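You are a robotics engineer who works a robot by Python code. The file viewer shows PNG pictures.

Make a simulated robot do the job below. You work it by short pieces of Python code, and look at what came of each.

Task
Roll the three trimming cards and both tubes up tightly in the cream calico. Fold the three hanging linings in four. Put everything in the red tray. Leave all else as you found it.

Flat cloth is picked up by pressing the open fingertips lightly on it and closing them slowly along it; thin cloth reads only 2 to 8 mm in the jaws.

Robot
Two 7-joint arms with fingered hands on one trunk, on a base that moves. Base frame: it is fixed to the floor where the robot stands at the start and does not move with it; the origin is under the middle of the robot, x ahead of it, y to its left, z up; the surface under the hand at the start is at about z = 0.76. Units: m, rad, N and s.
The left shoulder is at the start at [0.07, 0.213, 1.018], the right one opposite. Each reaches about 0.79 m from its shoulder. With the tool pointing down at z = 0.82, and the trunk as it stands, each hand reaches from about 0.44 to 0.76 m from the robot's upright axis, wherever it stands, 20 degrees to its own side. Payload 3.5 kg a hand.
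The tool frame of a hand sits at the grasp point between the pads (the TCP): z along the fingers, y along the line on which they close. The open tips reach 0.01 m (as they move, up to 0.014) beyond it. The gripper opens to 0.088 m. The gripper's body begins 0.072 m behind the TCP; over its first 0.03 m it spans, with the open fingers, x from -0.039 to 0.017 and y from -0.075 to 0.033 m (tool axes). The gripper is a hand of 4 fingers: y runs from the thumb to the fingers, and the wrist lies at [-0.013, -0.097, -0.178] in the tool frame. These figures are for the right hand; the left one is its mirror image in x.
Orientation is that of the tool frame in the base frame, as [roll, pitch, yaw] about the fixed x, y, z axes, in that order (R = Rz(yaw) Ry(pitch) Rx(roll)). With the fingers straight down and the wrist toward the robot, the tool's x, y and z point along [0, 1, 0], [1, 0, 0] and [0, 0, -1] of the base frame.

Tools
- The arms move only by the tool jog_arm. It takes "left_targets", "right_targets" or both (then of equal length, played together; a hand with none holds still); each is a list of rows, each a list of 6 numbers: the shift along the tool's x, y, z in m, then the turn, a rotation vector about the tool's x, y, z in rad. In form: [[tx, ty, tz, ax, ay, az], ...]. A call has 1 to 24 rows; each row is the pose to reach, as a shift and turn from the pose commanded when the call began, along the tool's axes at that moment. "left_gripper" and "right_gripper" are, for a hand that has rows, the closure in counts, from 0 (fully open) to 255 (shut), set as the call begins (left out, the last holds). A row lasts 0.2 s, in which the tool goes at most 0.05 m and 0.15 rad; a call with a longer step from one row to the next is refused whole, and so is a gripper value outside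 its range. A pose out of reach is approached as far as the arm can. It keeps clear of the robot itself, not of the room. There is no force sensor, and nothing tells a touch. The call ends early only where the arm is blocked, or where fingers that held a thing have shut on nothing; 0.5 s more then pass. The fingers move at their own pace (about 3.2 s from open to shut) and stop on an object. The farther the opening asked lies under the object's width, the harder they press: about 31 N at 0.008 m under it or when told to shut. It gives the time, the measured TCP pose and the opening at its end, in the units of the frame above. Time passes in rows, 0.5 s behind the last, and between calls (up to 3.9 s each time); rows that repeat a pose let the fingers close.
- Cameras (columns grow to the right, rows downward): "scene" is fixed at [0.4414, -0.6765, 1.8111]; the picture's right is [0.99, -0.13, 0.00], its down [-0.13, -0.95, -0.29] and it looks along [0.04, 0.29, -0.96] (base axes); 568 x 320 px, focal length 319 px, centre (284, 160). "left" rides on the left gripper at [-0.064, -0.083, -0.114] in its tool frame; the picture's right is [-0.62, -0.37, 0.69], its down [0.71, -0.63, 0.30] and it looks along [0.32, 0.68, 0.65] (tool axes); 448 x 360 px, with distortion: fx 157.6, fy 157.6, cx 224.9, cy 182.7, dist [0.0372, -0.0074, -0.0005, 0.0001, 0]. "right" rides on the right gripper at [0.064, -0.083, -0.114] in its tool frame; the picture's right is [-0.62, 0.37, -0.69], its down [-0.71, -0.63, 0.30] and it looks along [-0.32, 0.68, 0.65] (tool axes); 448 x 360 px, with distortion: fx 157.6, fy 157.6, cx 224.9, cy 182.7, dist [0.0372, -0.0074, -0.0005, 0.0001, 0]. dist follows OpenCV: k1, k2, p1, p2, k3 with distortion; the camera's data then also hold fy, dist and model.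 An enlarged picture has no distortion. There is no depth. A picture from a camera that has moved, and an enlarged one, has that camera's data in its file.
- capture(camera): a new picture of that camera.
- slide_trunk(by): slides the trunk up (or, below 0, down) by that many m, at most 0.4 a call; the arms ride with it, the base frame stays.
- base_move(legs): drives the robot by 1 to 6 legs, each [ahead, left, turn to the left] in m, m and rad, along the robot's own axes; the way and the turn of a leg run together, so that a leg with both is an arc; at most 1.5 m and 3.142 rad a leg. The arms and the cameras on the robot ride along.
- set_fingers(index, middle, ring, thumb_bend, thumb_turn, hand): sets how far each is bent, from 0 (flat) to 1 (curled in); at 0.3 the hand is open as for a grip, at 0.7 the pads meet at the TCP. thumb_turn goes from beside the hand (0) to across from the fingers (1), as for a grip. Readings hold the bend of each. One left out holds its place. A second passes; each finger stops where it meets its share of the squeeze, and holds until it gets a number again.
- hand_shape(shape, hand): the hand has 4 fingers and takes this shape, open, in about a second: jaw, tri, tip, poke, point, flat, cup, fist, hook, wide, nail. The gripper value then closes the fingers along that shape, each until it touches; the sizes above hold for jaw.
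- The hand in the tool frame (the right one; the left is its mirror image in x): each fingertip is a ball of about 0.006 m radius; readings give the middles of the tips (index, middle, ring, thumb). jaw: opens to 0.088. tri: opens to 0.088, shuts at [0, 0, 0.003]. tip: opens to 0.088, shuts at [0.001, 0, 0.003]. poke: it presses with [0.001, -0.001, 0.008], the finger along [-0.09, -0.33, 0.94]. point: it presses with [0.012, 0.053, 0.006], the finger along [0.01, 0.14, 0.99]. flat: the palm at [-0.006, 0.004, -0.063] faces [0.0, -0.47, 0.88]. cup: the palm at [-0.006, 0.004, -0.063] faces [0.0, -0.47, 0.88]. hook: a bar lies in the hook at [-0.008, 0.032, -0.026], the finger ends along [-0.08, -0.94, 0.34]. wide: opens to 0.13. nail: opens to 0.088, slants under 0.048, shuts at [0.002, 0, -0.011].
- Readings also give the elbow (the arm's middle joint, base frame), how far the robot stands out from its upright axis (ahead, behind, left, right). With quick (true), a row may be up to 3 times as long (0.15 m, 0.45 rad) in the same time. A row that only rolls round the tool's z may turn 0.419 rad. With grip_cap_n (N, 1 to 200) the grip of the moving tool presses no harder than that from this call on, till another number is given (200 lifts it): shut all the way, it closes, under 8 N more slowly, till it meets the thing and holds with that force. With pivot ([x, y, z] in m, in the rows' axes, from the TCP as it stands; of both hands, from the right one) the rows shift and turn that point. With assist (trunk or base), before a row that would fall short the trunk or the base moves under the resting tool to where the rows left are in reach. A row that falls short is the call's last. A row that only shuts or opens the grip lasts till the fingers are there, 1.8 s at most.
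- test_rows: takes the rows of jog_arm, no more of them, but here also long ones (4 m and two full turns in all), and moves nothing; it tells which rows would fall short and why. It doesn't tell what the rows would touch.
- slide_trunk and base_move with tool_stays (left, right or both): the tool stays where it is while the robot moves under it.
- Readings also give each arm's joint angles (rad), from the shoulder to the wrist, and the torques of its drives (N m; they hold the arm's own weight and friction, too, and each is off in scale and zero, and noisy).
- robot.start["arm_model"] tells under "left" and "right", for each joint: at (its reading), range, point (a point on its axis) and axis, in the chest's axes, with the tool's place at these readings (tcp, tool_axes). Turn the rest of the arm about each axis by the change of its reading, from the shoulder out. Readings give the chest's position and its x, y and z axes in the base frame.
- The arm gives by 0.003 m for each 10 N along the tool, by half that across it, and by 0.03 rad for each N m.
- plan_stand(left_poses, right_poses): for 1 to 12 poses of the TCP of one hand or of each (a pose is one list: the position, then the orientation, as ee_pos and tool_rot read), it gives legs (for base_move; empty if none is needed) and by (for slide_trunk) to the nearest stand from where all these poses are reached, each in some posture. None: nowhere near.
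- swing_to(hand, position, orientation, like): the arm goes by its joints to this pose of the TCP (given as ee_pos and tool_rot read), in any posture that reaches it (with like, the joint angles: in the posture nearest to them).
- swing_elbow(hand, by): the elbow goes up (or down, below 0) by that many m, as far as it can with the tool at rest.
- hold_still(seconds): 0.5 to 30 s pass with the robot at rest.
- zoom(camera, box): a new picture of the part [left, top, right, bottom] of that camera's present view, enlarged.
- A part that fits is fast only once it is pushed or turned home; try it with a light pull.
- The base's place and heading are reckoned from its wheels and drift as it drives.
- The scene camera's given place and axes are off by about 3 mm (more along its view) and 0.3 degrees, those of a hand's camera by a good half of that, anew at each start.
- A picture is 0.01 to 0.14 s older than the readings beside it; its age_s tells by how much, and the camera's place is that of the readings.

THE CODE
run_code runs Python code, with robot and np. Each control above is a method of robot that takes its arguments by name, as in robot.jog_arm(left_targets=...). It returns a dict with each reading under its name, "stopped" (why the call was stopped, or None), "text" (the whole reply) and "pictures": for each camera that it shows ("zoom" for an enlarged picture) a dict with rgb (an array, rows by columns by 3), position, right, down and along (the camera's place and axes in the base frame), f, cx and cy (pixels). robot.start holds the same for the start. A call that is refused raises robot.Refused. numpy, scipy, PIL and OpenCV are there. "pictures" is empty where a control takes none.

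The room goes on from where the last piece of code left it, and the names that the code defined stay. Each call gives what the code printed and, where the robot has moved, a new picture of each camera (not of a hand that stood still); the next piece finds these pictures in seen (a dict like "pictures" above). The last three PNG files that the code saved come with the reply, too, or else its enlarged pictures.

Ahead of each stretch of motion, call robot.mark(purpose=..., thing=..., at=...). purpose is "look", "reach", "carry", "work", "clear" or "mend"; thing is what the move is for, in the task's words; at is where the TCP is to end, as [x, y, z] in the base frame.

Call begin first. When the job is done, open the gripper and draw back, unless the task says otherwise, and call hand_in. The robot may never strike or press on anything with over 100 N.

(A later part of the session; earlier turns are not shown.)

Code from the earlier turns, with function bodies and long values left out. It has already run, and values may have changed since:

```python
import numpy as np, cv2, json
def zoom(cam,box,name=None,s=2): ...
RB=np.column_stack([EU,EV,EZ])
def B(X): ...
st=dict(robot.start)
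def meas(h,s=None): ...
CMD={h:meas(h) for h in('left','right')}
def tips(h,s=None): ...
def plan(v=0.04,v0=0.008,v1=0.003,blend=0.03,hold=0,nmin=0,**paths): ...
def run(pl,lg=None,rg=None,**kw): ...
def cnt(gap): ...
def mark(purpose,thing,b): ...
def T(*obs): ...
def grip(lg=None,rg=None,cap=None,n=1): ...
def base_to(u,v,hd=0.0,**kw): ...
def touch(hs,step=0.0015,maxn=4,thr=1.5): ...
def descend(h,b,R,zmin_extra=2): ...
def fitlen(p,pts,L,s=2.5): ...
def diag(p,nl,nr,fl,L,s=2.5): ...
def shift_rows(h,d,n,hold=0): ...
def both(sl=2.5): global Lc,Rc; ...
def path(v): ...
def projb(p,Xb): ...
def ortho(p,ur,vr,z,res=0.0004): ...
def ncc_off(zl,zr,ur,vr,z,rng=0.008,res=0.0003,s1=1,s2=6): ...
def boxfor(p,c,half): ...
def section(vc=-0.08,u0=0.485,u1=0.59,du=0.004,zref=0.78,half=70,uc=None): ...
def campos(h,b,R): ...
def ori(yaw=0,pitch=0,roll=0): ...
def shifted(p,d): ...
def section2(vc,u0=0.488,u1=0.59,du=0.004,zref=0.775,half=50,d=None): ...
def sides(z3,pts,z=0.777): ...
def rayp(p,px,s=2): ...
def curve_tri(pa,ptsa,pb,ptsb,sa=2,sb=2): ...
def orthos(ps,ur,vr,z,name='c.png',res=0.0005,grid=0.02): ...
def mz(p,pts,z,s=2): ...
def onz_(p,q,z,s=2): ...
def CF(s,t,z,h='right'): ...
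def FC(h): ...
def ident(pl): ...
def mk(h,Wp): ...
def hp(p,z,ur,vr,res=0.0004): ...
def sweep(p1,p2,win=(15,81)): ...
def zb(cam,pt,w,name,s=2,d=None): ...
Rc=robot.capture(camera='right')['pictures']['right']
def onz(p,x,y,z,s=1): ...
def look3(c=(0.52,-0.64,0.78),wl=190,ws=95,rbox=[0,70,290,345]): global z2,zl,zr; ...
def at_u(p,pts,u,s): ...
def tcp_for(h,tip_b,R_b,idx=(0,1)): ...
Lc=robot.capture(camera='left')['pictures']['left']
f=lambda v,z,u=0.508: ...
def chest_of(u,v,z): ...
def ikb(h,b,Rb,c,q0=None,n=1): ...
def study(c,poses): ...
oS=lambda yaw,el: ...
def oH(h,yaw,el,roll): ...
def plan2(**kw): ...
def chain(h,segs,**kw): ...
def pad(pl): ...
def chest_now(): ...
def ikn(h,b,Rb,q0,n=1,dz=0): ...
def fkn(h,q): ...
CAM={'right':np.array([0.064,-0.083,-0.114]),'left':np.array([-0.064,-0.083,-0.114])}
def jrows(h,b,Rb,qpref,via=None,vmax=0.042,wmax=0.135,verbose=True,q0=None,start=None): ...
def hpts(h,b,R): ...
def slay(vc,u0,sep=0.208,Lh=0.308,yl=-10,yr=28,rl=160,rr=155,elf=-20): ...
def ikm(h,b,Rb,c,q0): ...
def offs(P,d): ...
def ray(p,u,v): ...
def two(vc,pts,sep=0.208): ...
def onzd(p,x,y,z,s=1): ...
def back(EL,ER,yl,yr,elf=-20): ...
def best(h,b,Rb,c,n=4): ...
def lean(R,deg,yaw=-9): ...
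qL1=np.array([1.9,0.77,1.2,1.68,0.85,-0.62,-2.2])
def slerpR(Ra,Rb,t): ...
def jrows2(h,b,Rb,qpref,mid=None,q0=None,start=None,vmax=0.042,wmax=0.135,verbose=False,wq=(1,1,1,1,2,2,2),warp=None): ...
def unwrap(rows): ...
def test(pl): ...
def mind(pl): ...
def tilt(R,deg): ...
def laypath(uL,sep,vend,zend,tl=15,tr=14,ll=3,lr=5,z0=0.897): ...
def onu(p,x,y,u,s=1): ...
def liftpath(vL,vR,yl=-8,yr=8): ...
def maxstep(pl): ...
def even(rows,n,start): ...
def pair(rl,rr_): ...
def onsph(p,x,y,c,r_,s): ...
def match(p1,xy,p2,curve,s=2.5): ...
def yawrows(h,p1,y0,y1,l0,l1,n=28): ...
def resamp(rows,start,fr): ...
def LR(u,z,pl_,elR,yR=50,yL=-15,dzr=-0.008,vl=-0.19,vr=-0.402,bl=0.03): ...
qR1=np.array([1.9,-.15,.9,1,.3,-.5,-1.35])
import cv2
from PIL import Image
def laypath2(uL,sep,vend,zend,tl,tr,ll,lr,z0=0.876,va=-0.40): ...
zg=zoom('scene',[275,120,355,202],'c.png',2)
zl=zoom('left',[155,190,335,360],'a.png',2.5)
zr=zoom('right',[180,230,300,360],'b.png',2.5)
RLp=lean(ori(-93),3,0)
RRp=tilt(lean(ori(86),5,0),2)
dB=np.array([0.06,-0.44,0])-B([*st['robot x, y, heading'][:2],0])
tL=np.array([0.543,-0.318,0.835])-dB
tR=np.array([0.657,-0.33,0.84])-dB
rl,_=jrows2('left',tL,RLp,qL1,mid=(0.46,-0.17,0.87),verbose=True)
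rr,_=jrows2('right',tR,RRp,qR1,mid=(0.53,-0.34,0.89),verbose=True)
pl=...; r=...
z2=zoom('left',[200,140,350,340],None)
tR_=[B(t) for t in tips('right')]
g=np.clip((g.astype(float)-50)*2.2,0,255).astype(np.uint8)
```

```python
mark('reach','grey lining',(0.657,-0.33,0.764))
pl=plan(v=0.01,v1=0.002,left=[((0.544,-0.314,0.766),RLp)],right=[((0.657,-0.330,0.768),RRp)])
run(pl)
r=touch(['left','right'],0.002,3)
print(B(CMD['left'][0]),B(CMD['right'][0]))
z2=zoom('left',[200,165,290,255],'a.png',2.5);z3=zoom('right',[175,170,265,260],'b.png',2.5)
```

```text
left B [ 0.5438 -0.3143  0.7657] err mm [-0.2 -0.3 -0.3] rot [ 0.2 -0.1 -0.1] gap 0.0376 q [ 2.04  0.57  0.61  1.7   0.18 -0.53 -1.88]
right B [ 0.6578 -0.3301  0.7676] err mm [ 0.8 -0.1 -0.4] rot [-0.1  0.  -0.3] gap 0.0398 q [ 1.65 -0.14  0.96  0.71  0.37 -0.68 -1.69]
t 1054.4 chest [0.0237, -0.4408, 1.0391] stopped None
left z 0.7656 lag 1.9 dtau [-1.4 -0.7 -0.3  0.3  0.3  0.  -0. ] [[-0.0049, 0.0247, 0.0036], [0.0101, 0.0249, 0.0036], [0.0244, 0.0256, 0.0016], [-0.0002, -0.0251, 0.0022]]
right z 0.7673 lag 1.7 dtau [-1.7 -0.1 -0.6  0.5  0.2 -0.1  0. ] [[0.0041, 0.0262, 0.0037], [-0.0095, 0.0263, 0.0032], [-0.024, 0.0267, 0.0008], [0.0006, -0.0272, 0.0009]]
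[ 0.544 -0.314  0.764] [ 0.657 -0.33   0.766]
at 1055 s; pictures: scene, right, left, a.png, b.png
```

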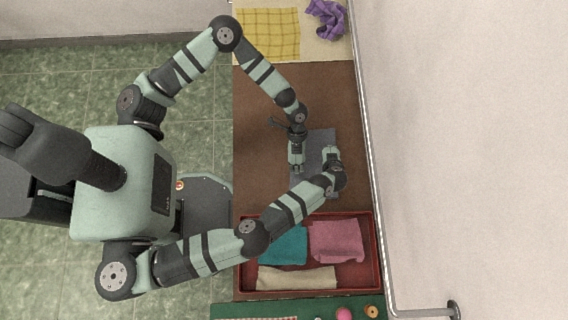

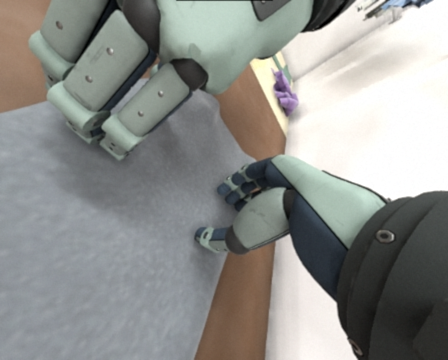

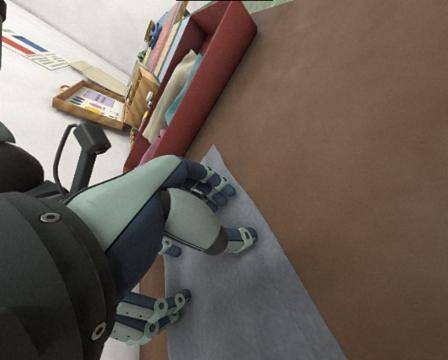

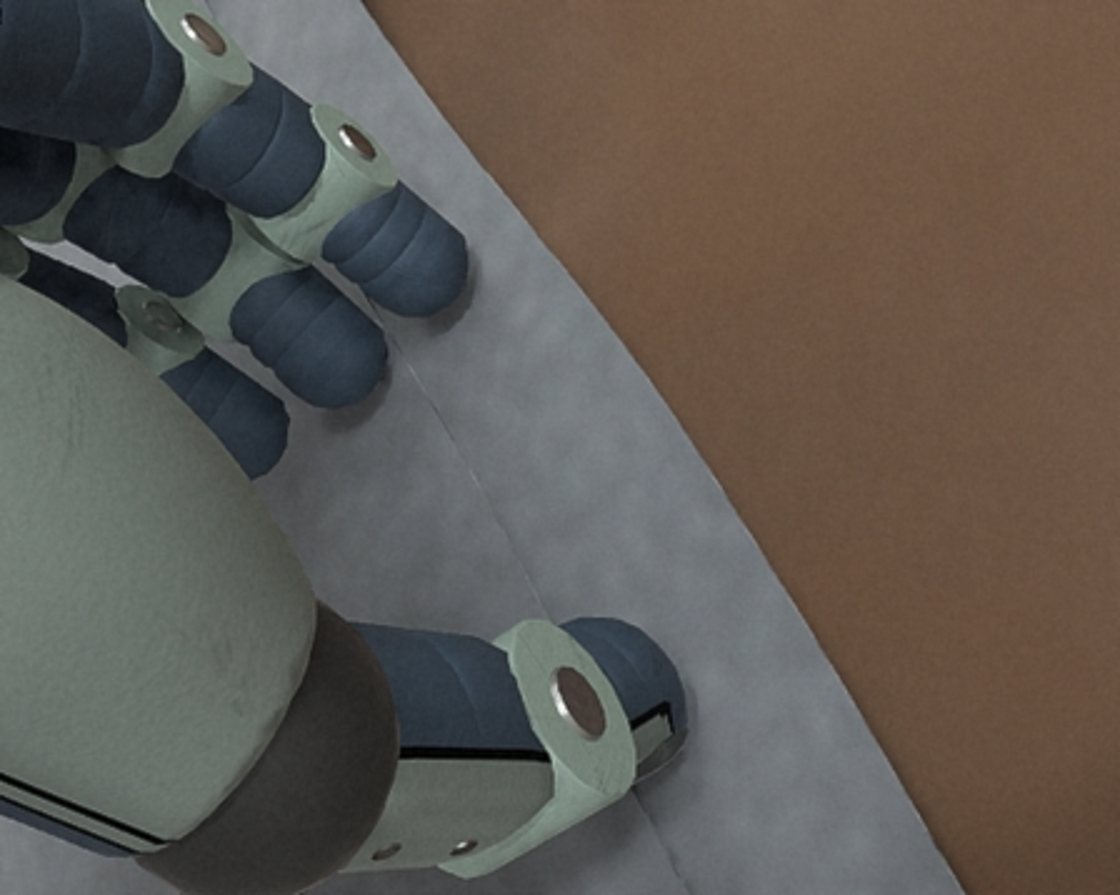

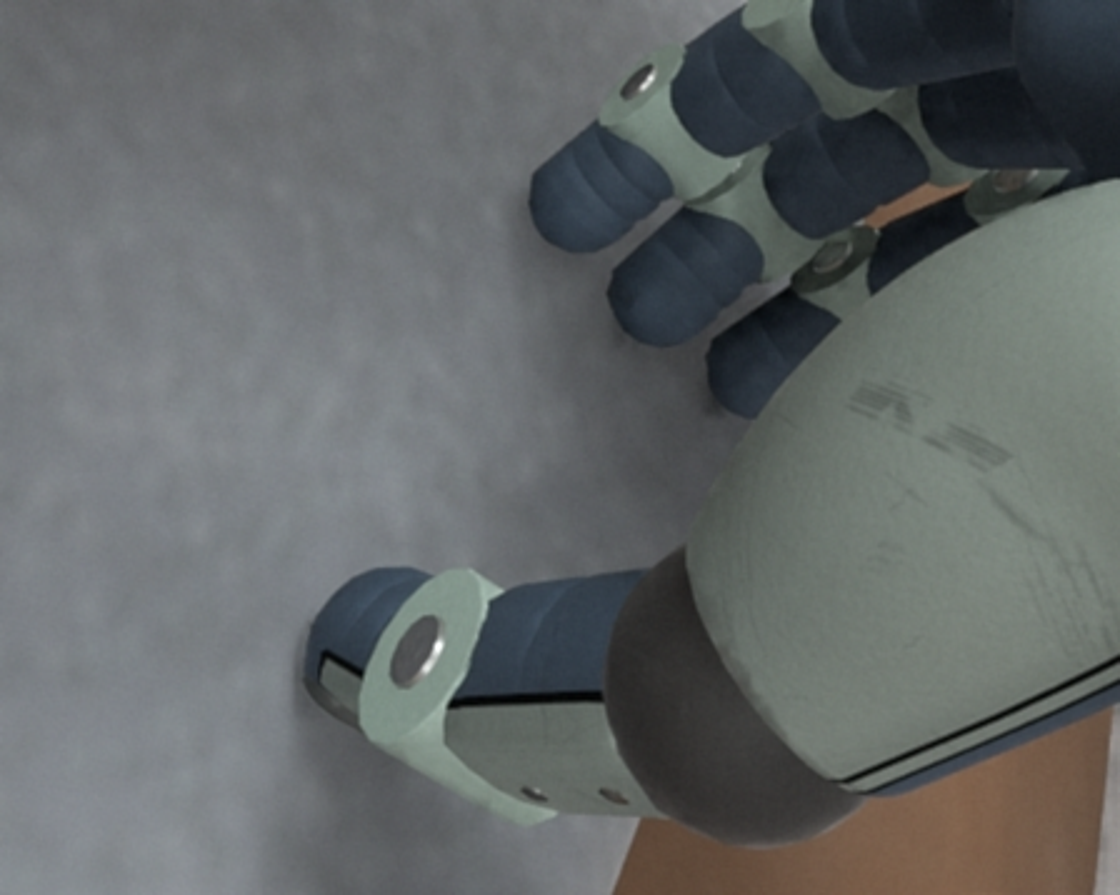

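```python
pl={'left':shift_rows('left',np.array([0,0,-0.003]),1),'right':shift_rows('right',np.array([0,0,-0.0027]),1)}
run(pl)
mark('work','grey lining',(0.657,-0.33,0.792))
grip(255,255,cap=7,n=2)
both();z2=zoom('left',[180,140,330,290],'a.png',2.5);z3=zoom('right',[60,80,300,320],'b.png',2.5)
```

```text
left B [ 0.5439 -0.3147  0.7653] err mm [-0.1 -0.7  4.3] rot [ 0.1 -0.3 -0.1] gap 0.0389 q [ 2.03  0.57  0.61  1.7   0.18 -0.53 -1.88]
right B [ 0.6576 -0.3298  0.7668] err mm [0.6 0.2 3.5] rot [-0.1 -0.  -0.4] gap 0.0403 q [ 1.64 -0.15  0.95  0.69  0.37 -0.68 -1.69]
t 1055.4 chest [0.022, -0.4412, 1.0394] stopped None
left B [ 0.5444 -0.3144  0.7659] err mm [ 0.4 -0.4  4.9] rot [ 0.2 -0.4 -0.1] gap 0.0 q [ 2.03  0.56  0.61  1.7   0.18 -0.53 -1.88]
right B [ 0.657  -0.3295  0.7675] err mm [0.  0.5 4.2] rot [ 0.1 -0.3  0.1] gap 0.0 q [ 1.64 -0.15  0.95  0.69  0.36 -0.69 -1.69]
t 1058.3 chest [0.0215, -0.441, 1.0393] stopped None
  tips [[-0.0043, 0.0023, 0.0035], [0.0104, -0.0004, 0.0038], [0.0228, -0.0014, 0.0007], [0.0013, -0.0099, 0.0033]] [0.7, 0.71, 0.72, 0.7, 1.0]
  tips [[0.0064, 0.0023, 0.0037], [-0.0101, -0.0021, 0.0043], [-0.0228, -0.0016, 0.0015], [-0.0014, -0.0108, 0.0029]] [0.7, 0.72, 0.72, 0.68, 1.0]
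at 1058 s; pictures: scene, right, left, a.png, b.png
```

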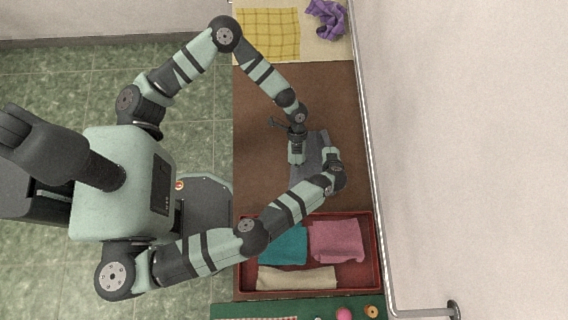

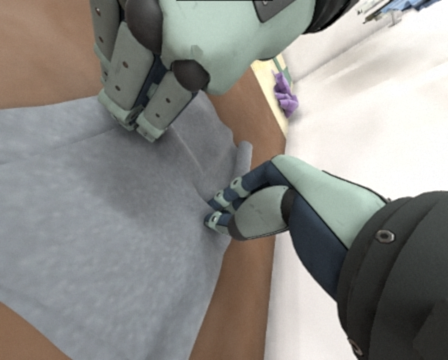

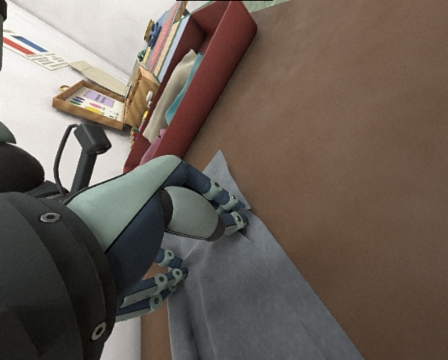

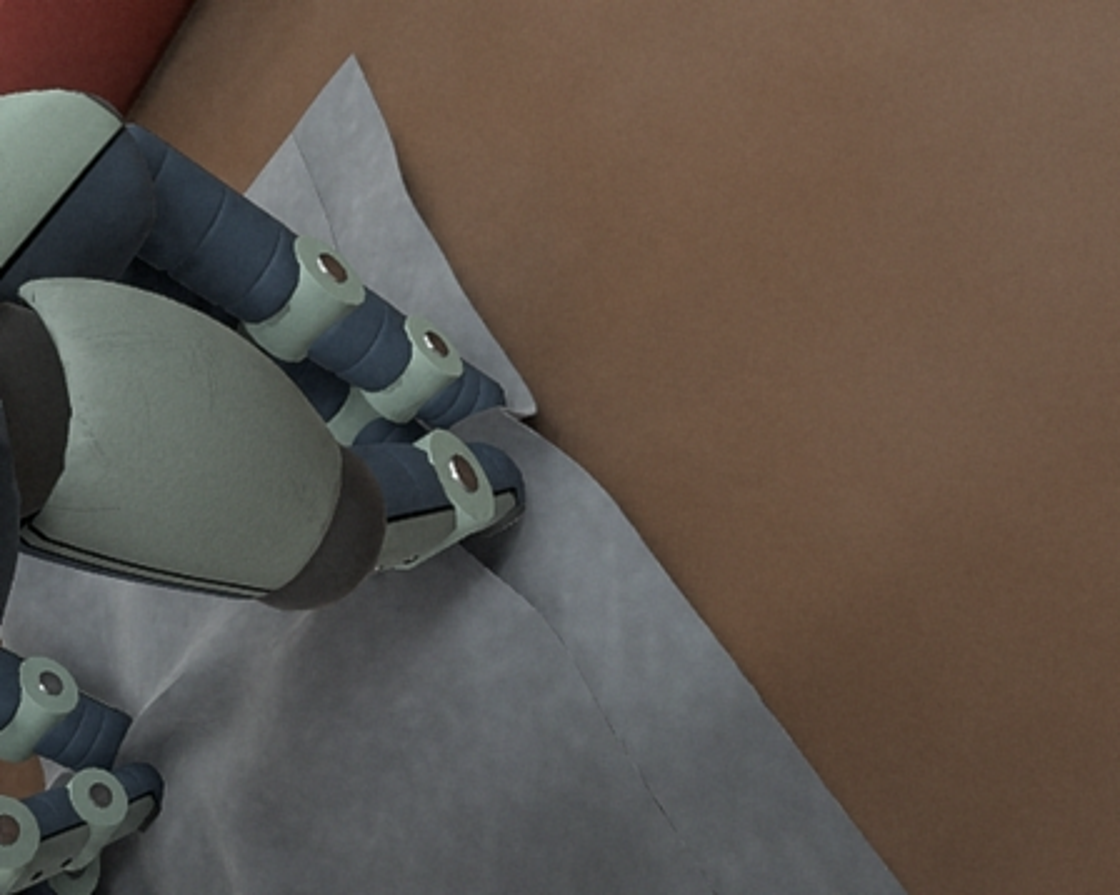

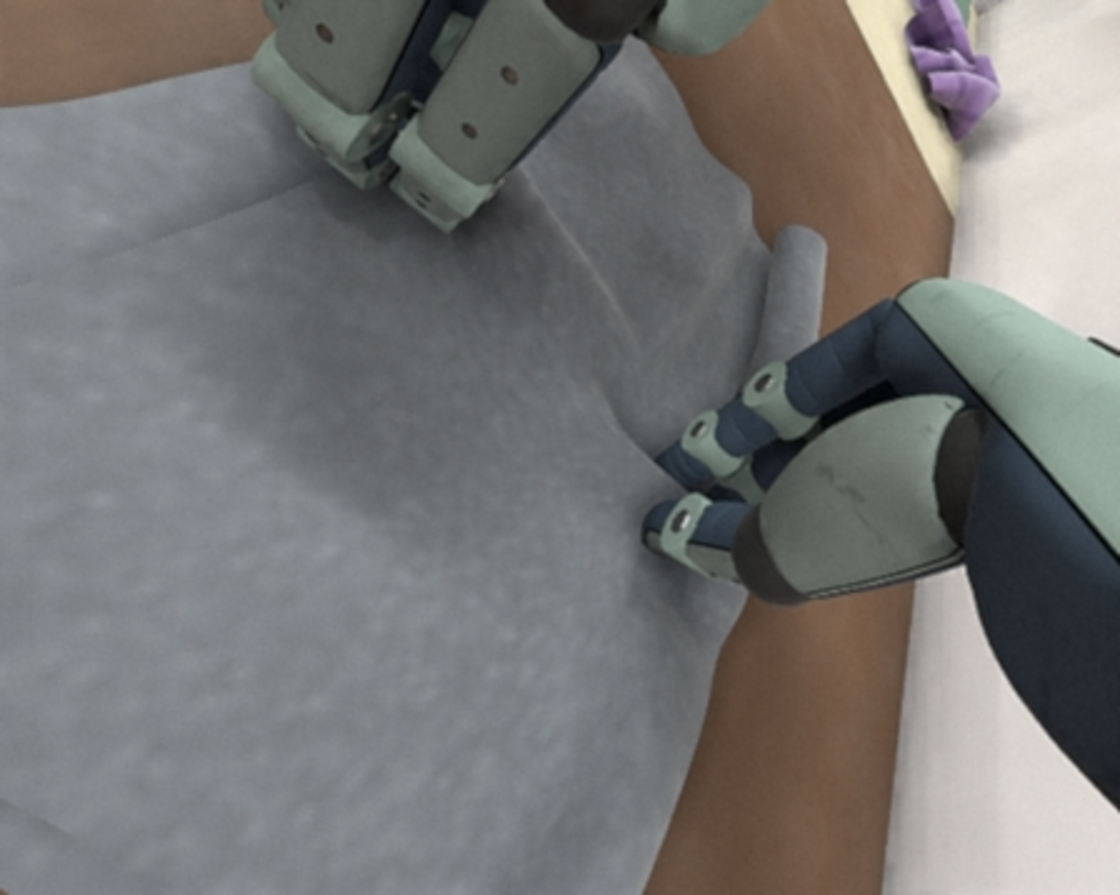

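```python
zc=zoom('scene',[280,118,360,200],'c.png',2)
z2=zoom('left',[140,225,220,305],'a.png',2.5);z3=zoom('right',[180,125,275,245],'b.png',2.5)
```

```text
at 1058 s; pictures: c.png, a.png, b.png
```

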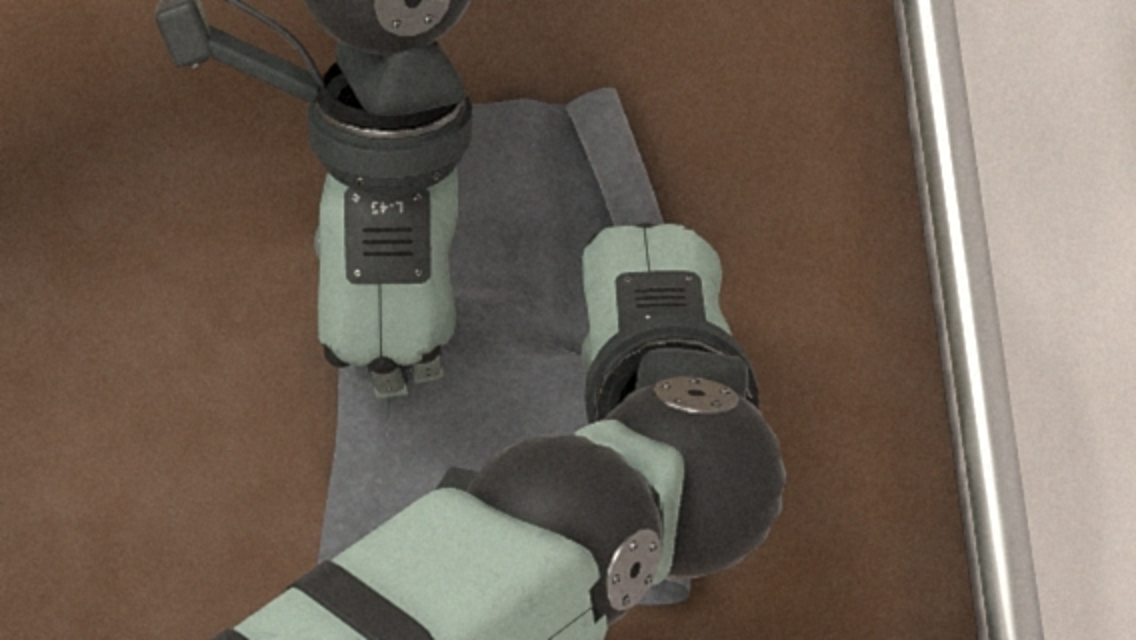

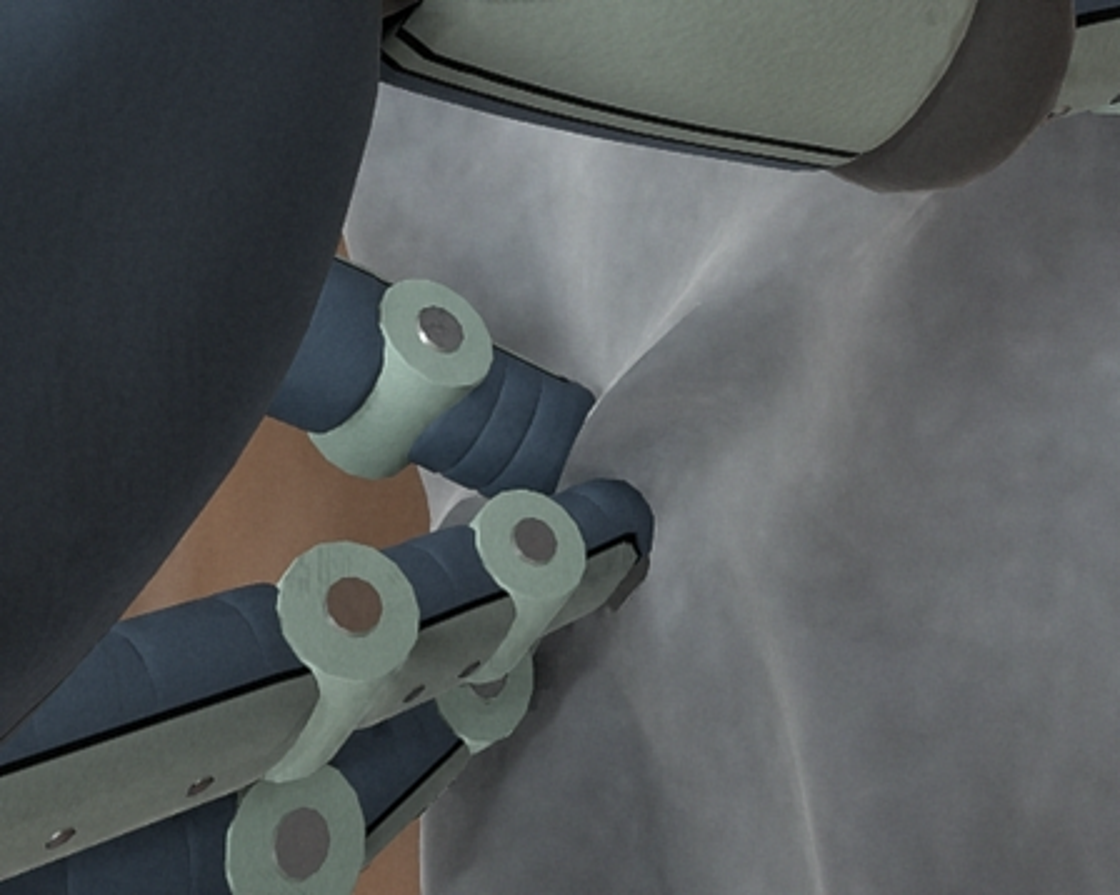

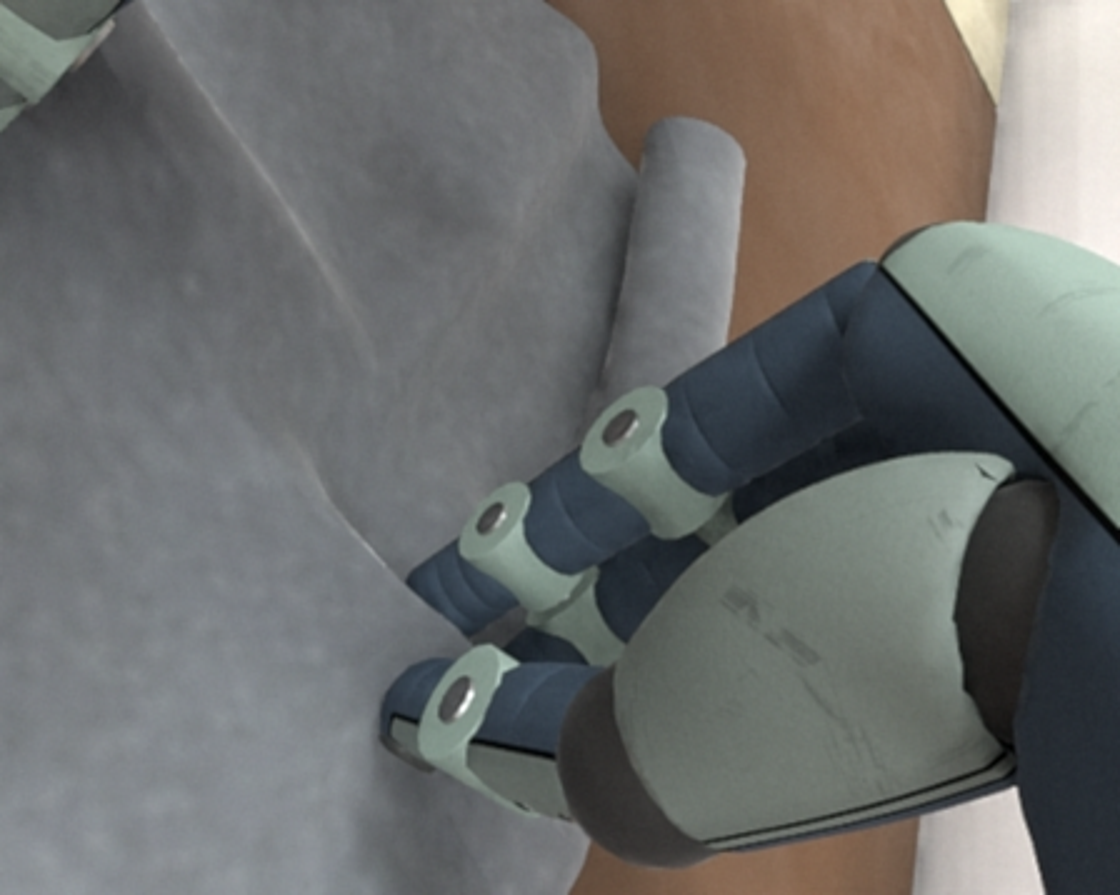

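```python
pl={'left':shift_rows('left',np.array([0,0,0.031]),4),'right':shift_rows('right',np.array([0,0,0.030]),4)}
run(pl);print(st['left_fingertips'],st['right_fingertips'])
both();z2=zoom('left',[130,130,350,350],'a.png',2.5);z3=zoom('right',[40,70,320,350],'b.png',2.5)
zc=zoom('scene',[280,118,360,200],'c.png',2)
```

```text
left B [ 0.5442 -0.3138  0.7923] err mm [0.2 0.2 0.3] rot [ 0.  -0.1 -0.1] gap 0.0 q [ 2.11  0.58  0.61  1.73  0.2  -0.57 -1.85]
right B [ 0.6574 -0.3296  0.7935] err mm [0.4 0.4 0.2] rot [-0.  -0.   0.1] gap 0.0 q [ 1.7  -0.13  0.96  0.75  0.38 -0.69 -1.67]
t 1059.5 chest [0.0237, -0.4408, 1.0392] stopped None
[[-0.0043, 0.0023, 0.0035], [0.0104, -0.0004, 0.0038], [0.0228, -0.0014, 0.0007], [0.0006, -0.0088, 0.0034]] [[0.0069, 0.0026, 0.003], [-0.01, -0.0009, 0.0034], [-0.0228, -0.0016, 0.0015], [0.0006, -0.0095, 0.003]]
at 1060 s; pictures: scene, right, left, a.png, b.png, c.png
```

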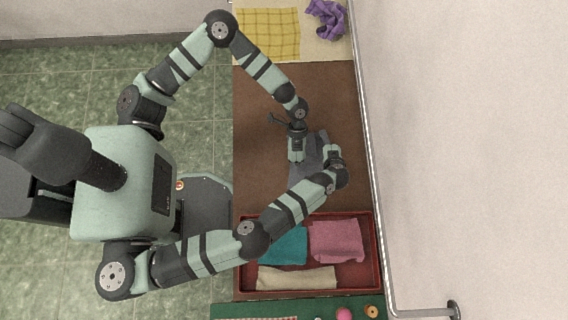

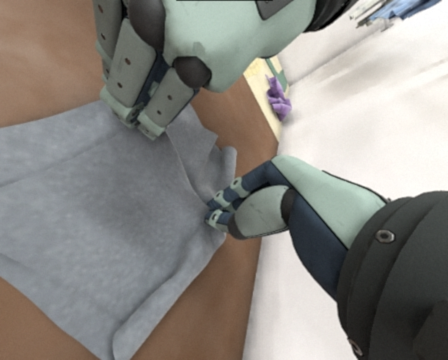

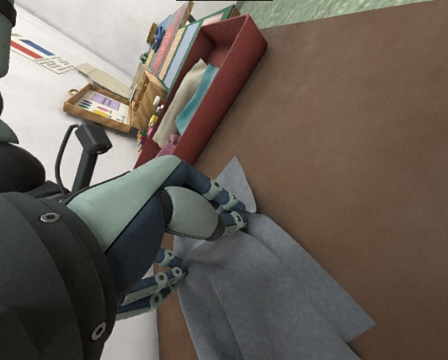

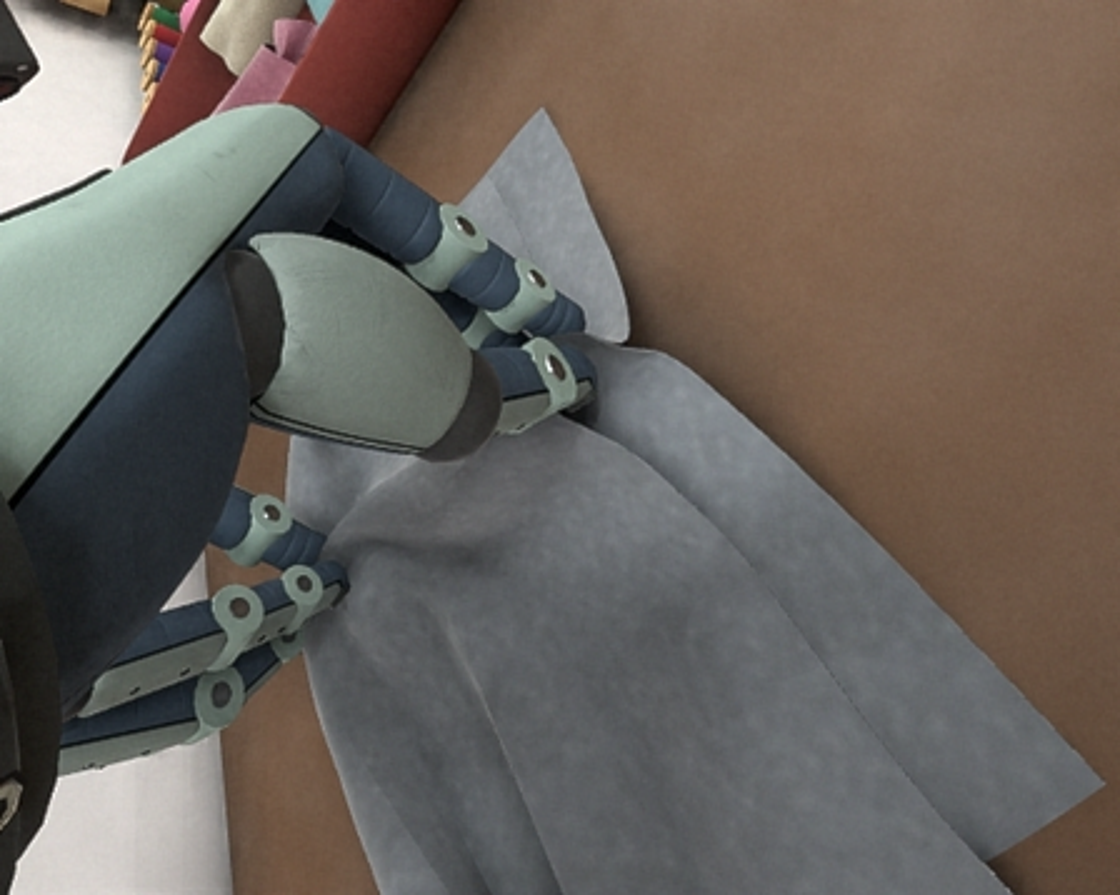

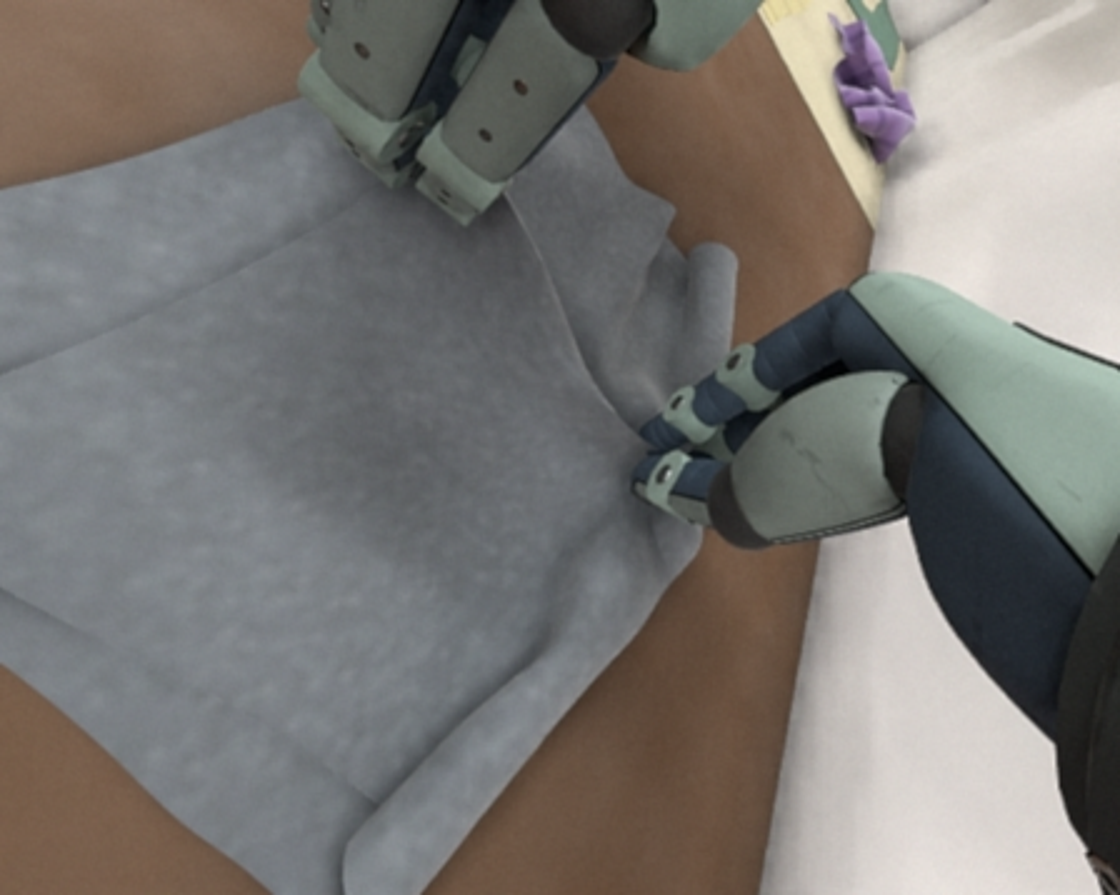

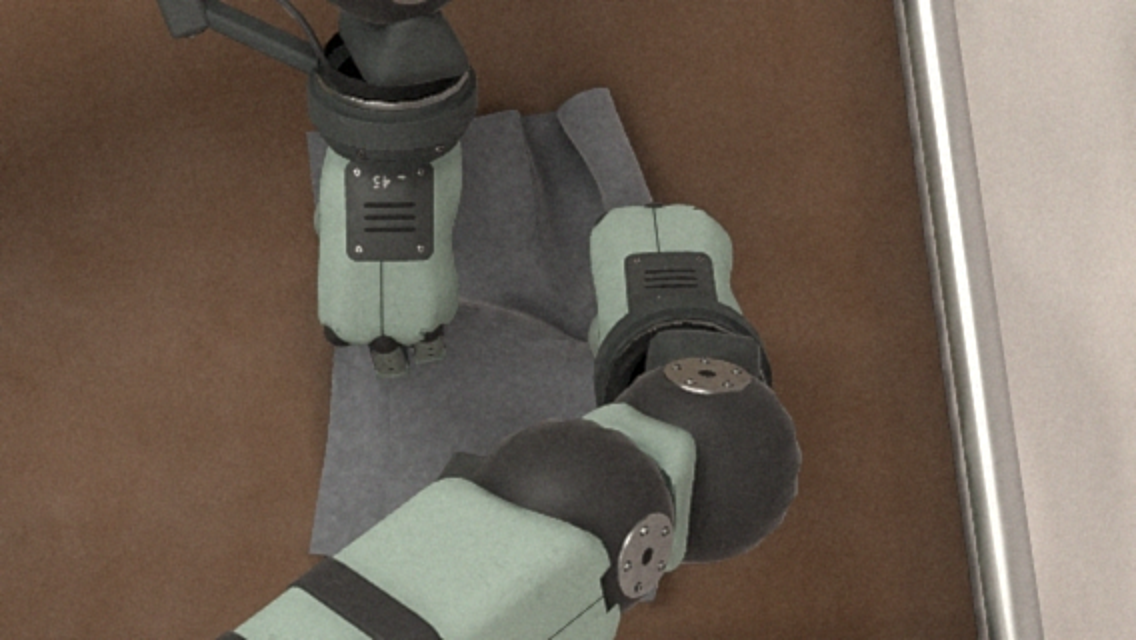

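```python
mark('work','grey lining',(0.64,-0.34,0.92))
RL2=lean(ori(-90),3,0);RR2=lean(ori(90),5,0)
pl=plan(v=0.02,left=[((0.544,-0.314,0.87),RLp),((0.525,-0.333,0.92),RL2)],right=[((0.658,-0.33,0.871),RRp),((0.641,-0.339,0.921),RR2)]);r=test(pl)
if 'every row' in r['text']:
    run(pl);both();zc=zoom('scene',[255,110,375,205],'c.png',2)
    z2=zoom('left',[150,170,350,330],'a.png',2.5);z3=zoom('right',[30,90,270,330],'b.png',2.5)
```

```text
8 rows: every row is in reach
left B [ 0.5255 -0.3333  0.9211] err mm [ 0.5 -0.3  1.1] rot [ 0.2 -0.3 -0. ] gap 0.0 q [ 2.41  0.62  0.72  1.84  0.33 -0.69 -1.63]
right B [ 0.6406 -0.3391  0.9214] err mm [-0.4 -0.1  0.4] rot [ 0.1 -0.2 -0.1] gap 0.0 q [ 2.   -0.08  0.98  0.87  0.45 -0.87 -1.59]
t 1061.6 chest [0.0235, -0.441, 1.0384] stopped None
at 1062 s; pictures: scene, right, left, c.png, a.png, b.png
```

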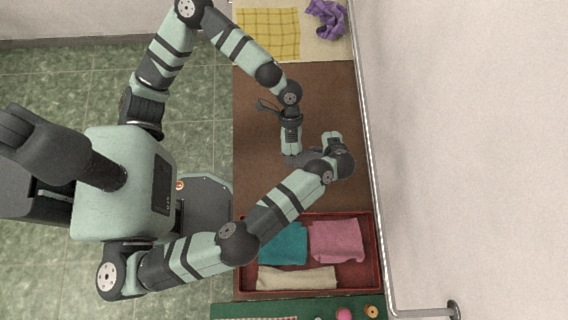

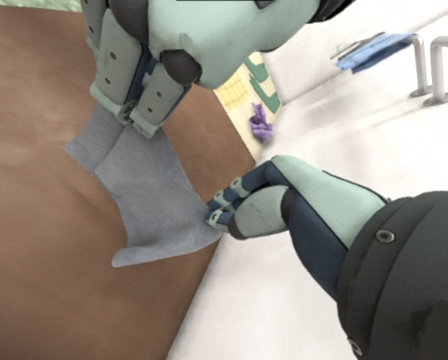

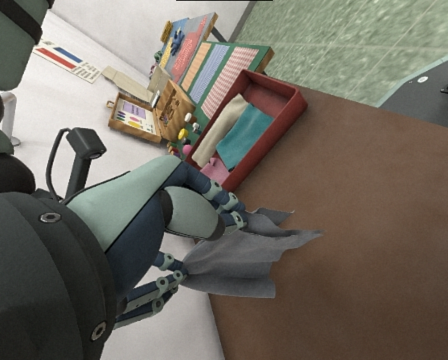

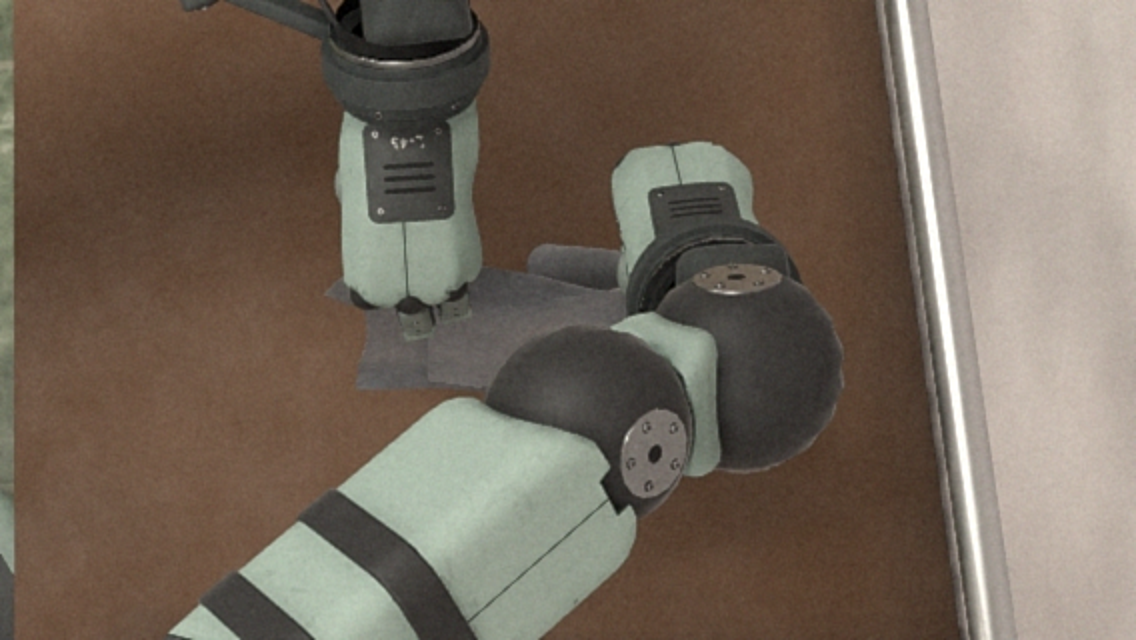

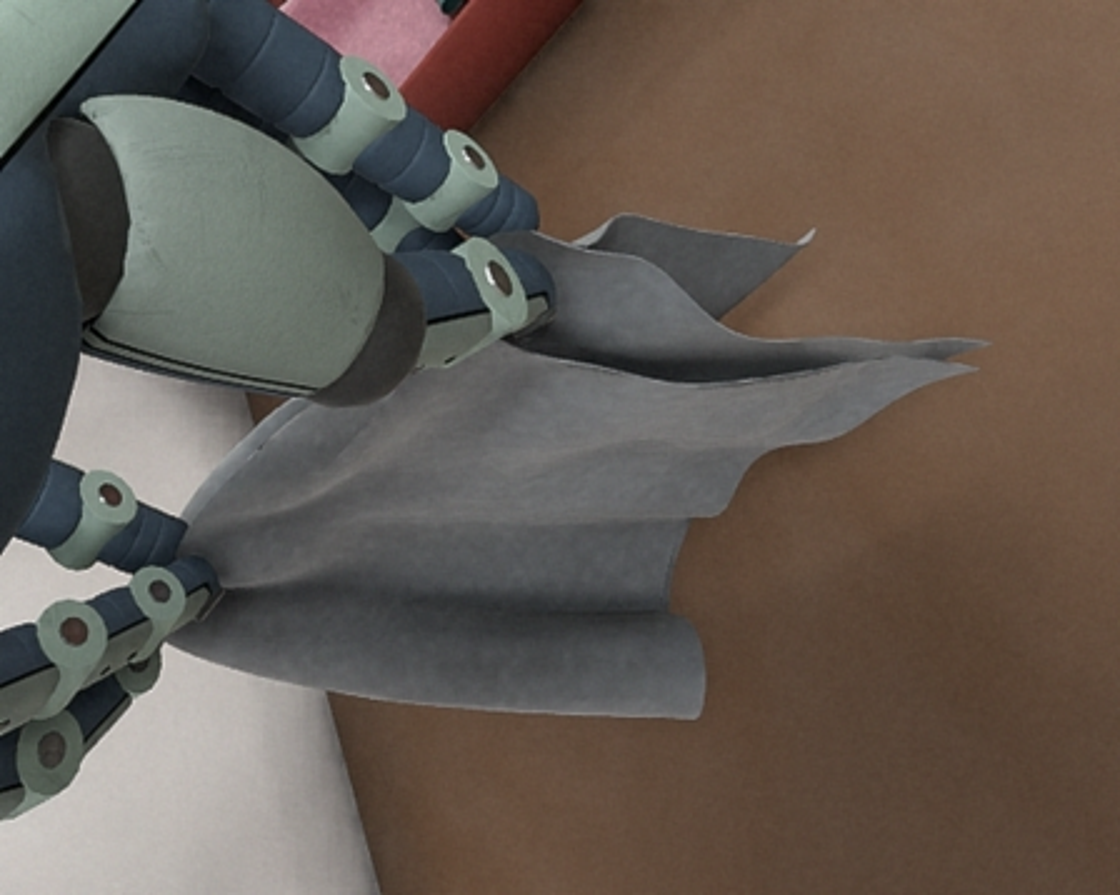

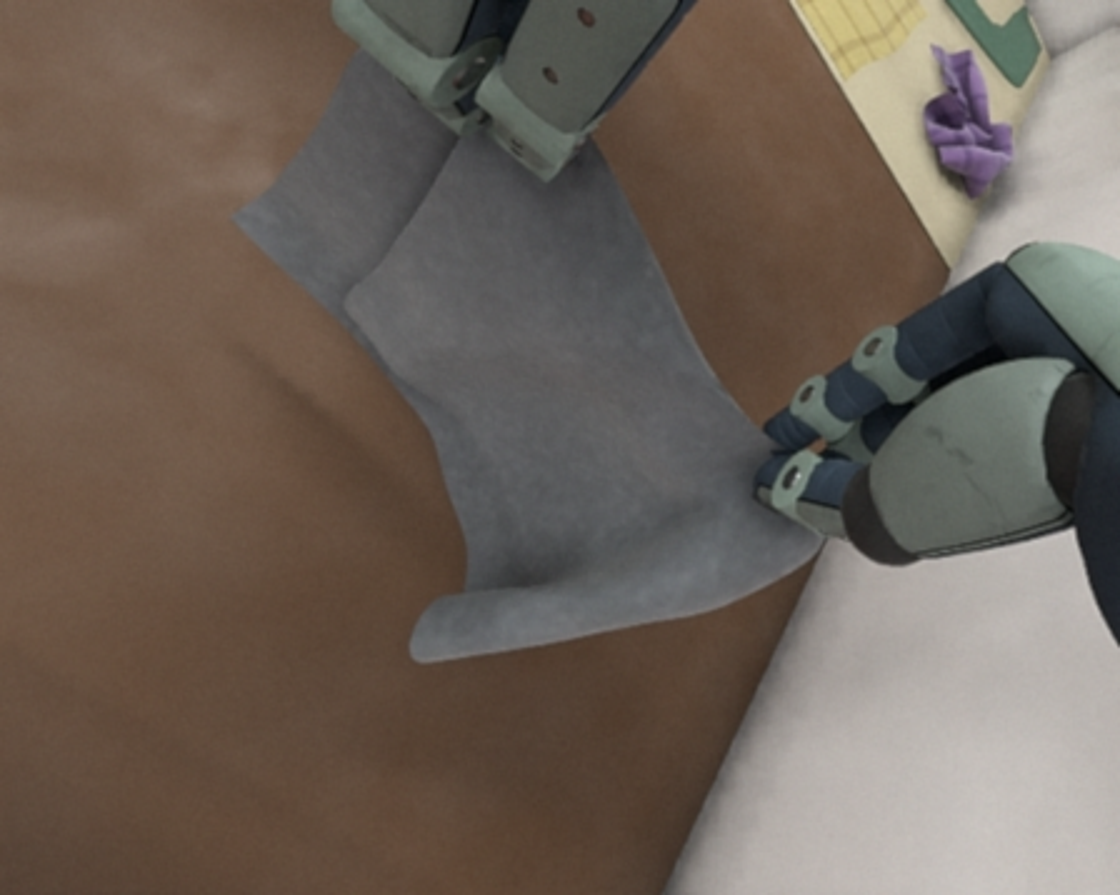

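```python
print('L tube end',T((z2,703,665,2.5),(zc,530,260,2)))
print('L low corner',T((z2,990,344,2.5),(zc,325,295,2)))
print('R low corner',T((z2,815,230,2.5),(zc,357,387,2),(z3,233,217,2.5)))
print('R top corner',T((zc,428,383,2),(z3,345,303,2.5)))
apex=np.array([0.665,-0.339,0.905])
for z in (0.79,0.80,0.81,0.82,0.83,0.84):
    p=onz(z3,415,650,z,2.5);print(z,p,np.linalg.norm(p-apex).round(3),onz(z3,467,585,z,2.5),onz(z3,430,430,z,2.5))
for v in (-0.33,-0.34,-0.35,-0.36): 
    d=np.array(z3['along'])+np.array(z3['right'])*(822/2.5-z3['cx'])/z3['f']+np.array(z3['down'])*(545/2.5-z3['cy'])/z3['f'];o=B(np.array(z3['position']));d=RB.T@d;print('apex',(o+d*(v-o[1])/d[1]).round(3))
print('L pleat',[onz(z2,*p,0.805,2.5) for p in [(760,455),(720,515),(690,520),(670,610)]])
```

```text
L tube end (array([ 0.6015, -0.2857,  0.7971]), array([0.0034, 0.0034]))
L low corner (array([ 0.4969, -0.3012,  0.7955]), array([0.0006, 0.0006]))
R low corner (array([ 0.5087, -0.3457,  0.7995]), array([0.001 , 0.005 , 0.0043]))
R top corner (array([ 0.5446, -0.359 ,  0.8443]), array([0.0043, 0.0043]))
0.79 [ 0.635 -0.4    0.79 ] 0.134 [ 0.634 -0.378  0.79 ] [ 0.588 -0.348  0.79 ]
0.8 [ 0.632 -0.401  0.8  ] 0.126 [ 0.631 -0.38   0.8  ] [ 0.587 -0.351  0.8  ]
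0.81 [ 0.629 -0.402  0.81 ] 0.12 [ 0.628 -0.382  0.81 ] [ 0.586 -0.354  0.81 ]
0.82 [ 0.626 -0.403  0.82 ] 0.113 [ 0.625 -0.383  0.82 ] [ 0.585 -0.357  0.82 ]
0.83 [ 0.623 -0.404  0.83 ] 0.108 [ 0.622 -0.385  0.83 ] [ 0.584 -0.36   0.83 ]
0.84 [ 0.62  -0.404  0.84 ] 0.102 [ 0.62  -0.387  0.84 ] [ 0.584 -0.363  0.84 ]
apex [ 0.685 -0.33   0.891]
apex [ 0.672 -0.34   0.906]
apex [ 0.659 -0.35   0.921]
apex [ 0.646 -0.36   0.936]
L pleat [array([ 0.555, -0.31 ,  0.805]), array([ 0.574, -0.305,  0.805]), array([ 0.582, -0.309,  0.805]), array([ 0.6  , -0.296,  0.805])]
at 1062 s; pictures: none, as the robot has not moved
```

```python
RL3=lean(ori(-90),12,0);RR3=lean(ori(90),25,0)
pl=plan(v=0.02,left=[((0.535,-0.345,0.922),RL3)],right=[((0.654,-0.351,0.922),RR3)]);print(mind(pl));r=test(pl)
def hull(h,p,R):
    s=1 if h=='right' else -1
    P=[[x*s,y,z] for x in (-0.039,0.02) for y,z in ((0.035,-0.04),(0.033,-0.075),(0.025,-0.10),(-0.03,-0.06),(-0.075,-0.10),(-0.01,-0.13),(-0.09,-0.14))]
    P+= [list(CAM[h]+np.array([a,b,c_])*0.016) for a in(-1,1) for b in(-1,1) for c_ in(-1,1)]+[list(CAM[h]*np.array([0.5,0.9,1.2]))]
    return np.array(p)+np.array(P)@R.T
def hd(pl,i=-1):
    A=hull('left',*pl['left'][i]);C=hull('right',*pl['right'][i]);D=np.linalg.norm(A[:,None]-C[None],axis=2);return D.min().round(3),np.unravel_index(D.argmin(),D.shape)
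print(hd(pl),hd(pl,0))
```

```text
[np.float64(0.113), np.float64(0.109), np.float64(0.105), np.float64(0.102), np.float64(0.099), np.float64(0.097), np.float64(0.096)]
7 rows: every row is in reach
(np.float64(0.03), (np.int64(2), np.int64(12))) (np.float64(0.042), (np.int64(1), np.int64(21)))
at 1062 s; pictures: scene
```

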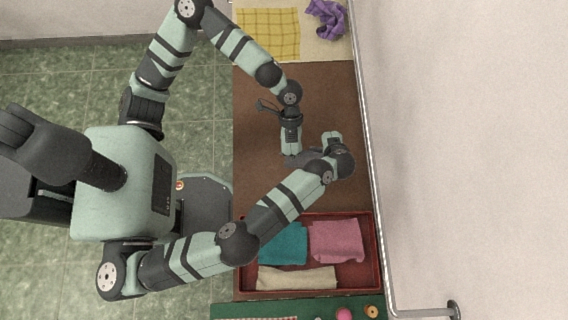

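```python
pl=plan(v=0.02,left=[((0.535,-0.345,0.922),RL3)],right=[((0.651,-0.351,0.922),RR3)]);print(hd(pl))
run(pl);both();zc=zoom('scene',[255,110,375,205],'c.png',2)
z2=zoom('left',[150,170,350,330],'a.png',2.5);z3=zoom('right',[30,120,270,360],'b.png',2.5)
```

```text
(np.float64(0.027), (np.int64(2), np.int64(12)))
left B [ 0.5359 -0.3458  0.9224] err mm [ 0.9 -0.8  0.4] rot [-0.  -0.  -0.2] gap 0.0 q [ 2.44  0.62  0.72  1.91  0.3  -0.52 -1.67]
right B [ 0.6511 -0.352   0.9221] err mm [ 0.1 -1.   0.1] rot [ 0.2 -0.1 -0.1] gap 0.0 q [ 2.07  0.1   1.06  1.29  0.44 -0.36 -1.73]
t 1063.9 chest [0.0236, -0.4414, 1.0388] stopped None
at 1064 s; pictures: scene, right, left, c.png, a.png, b.png
```

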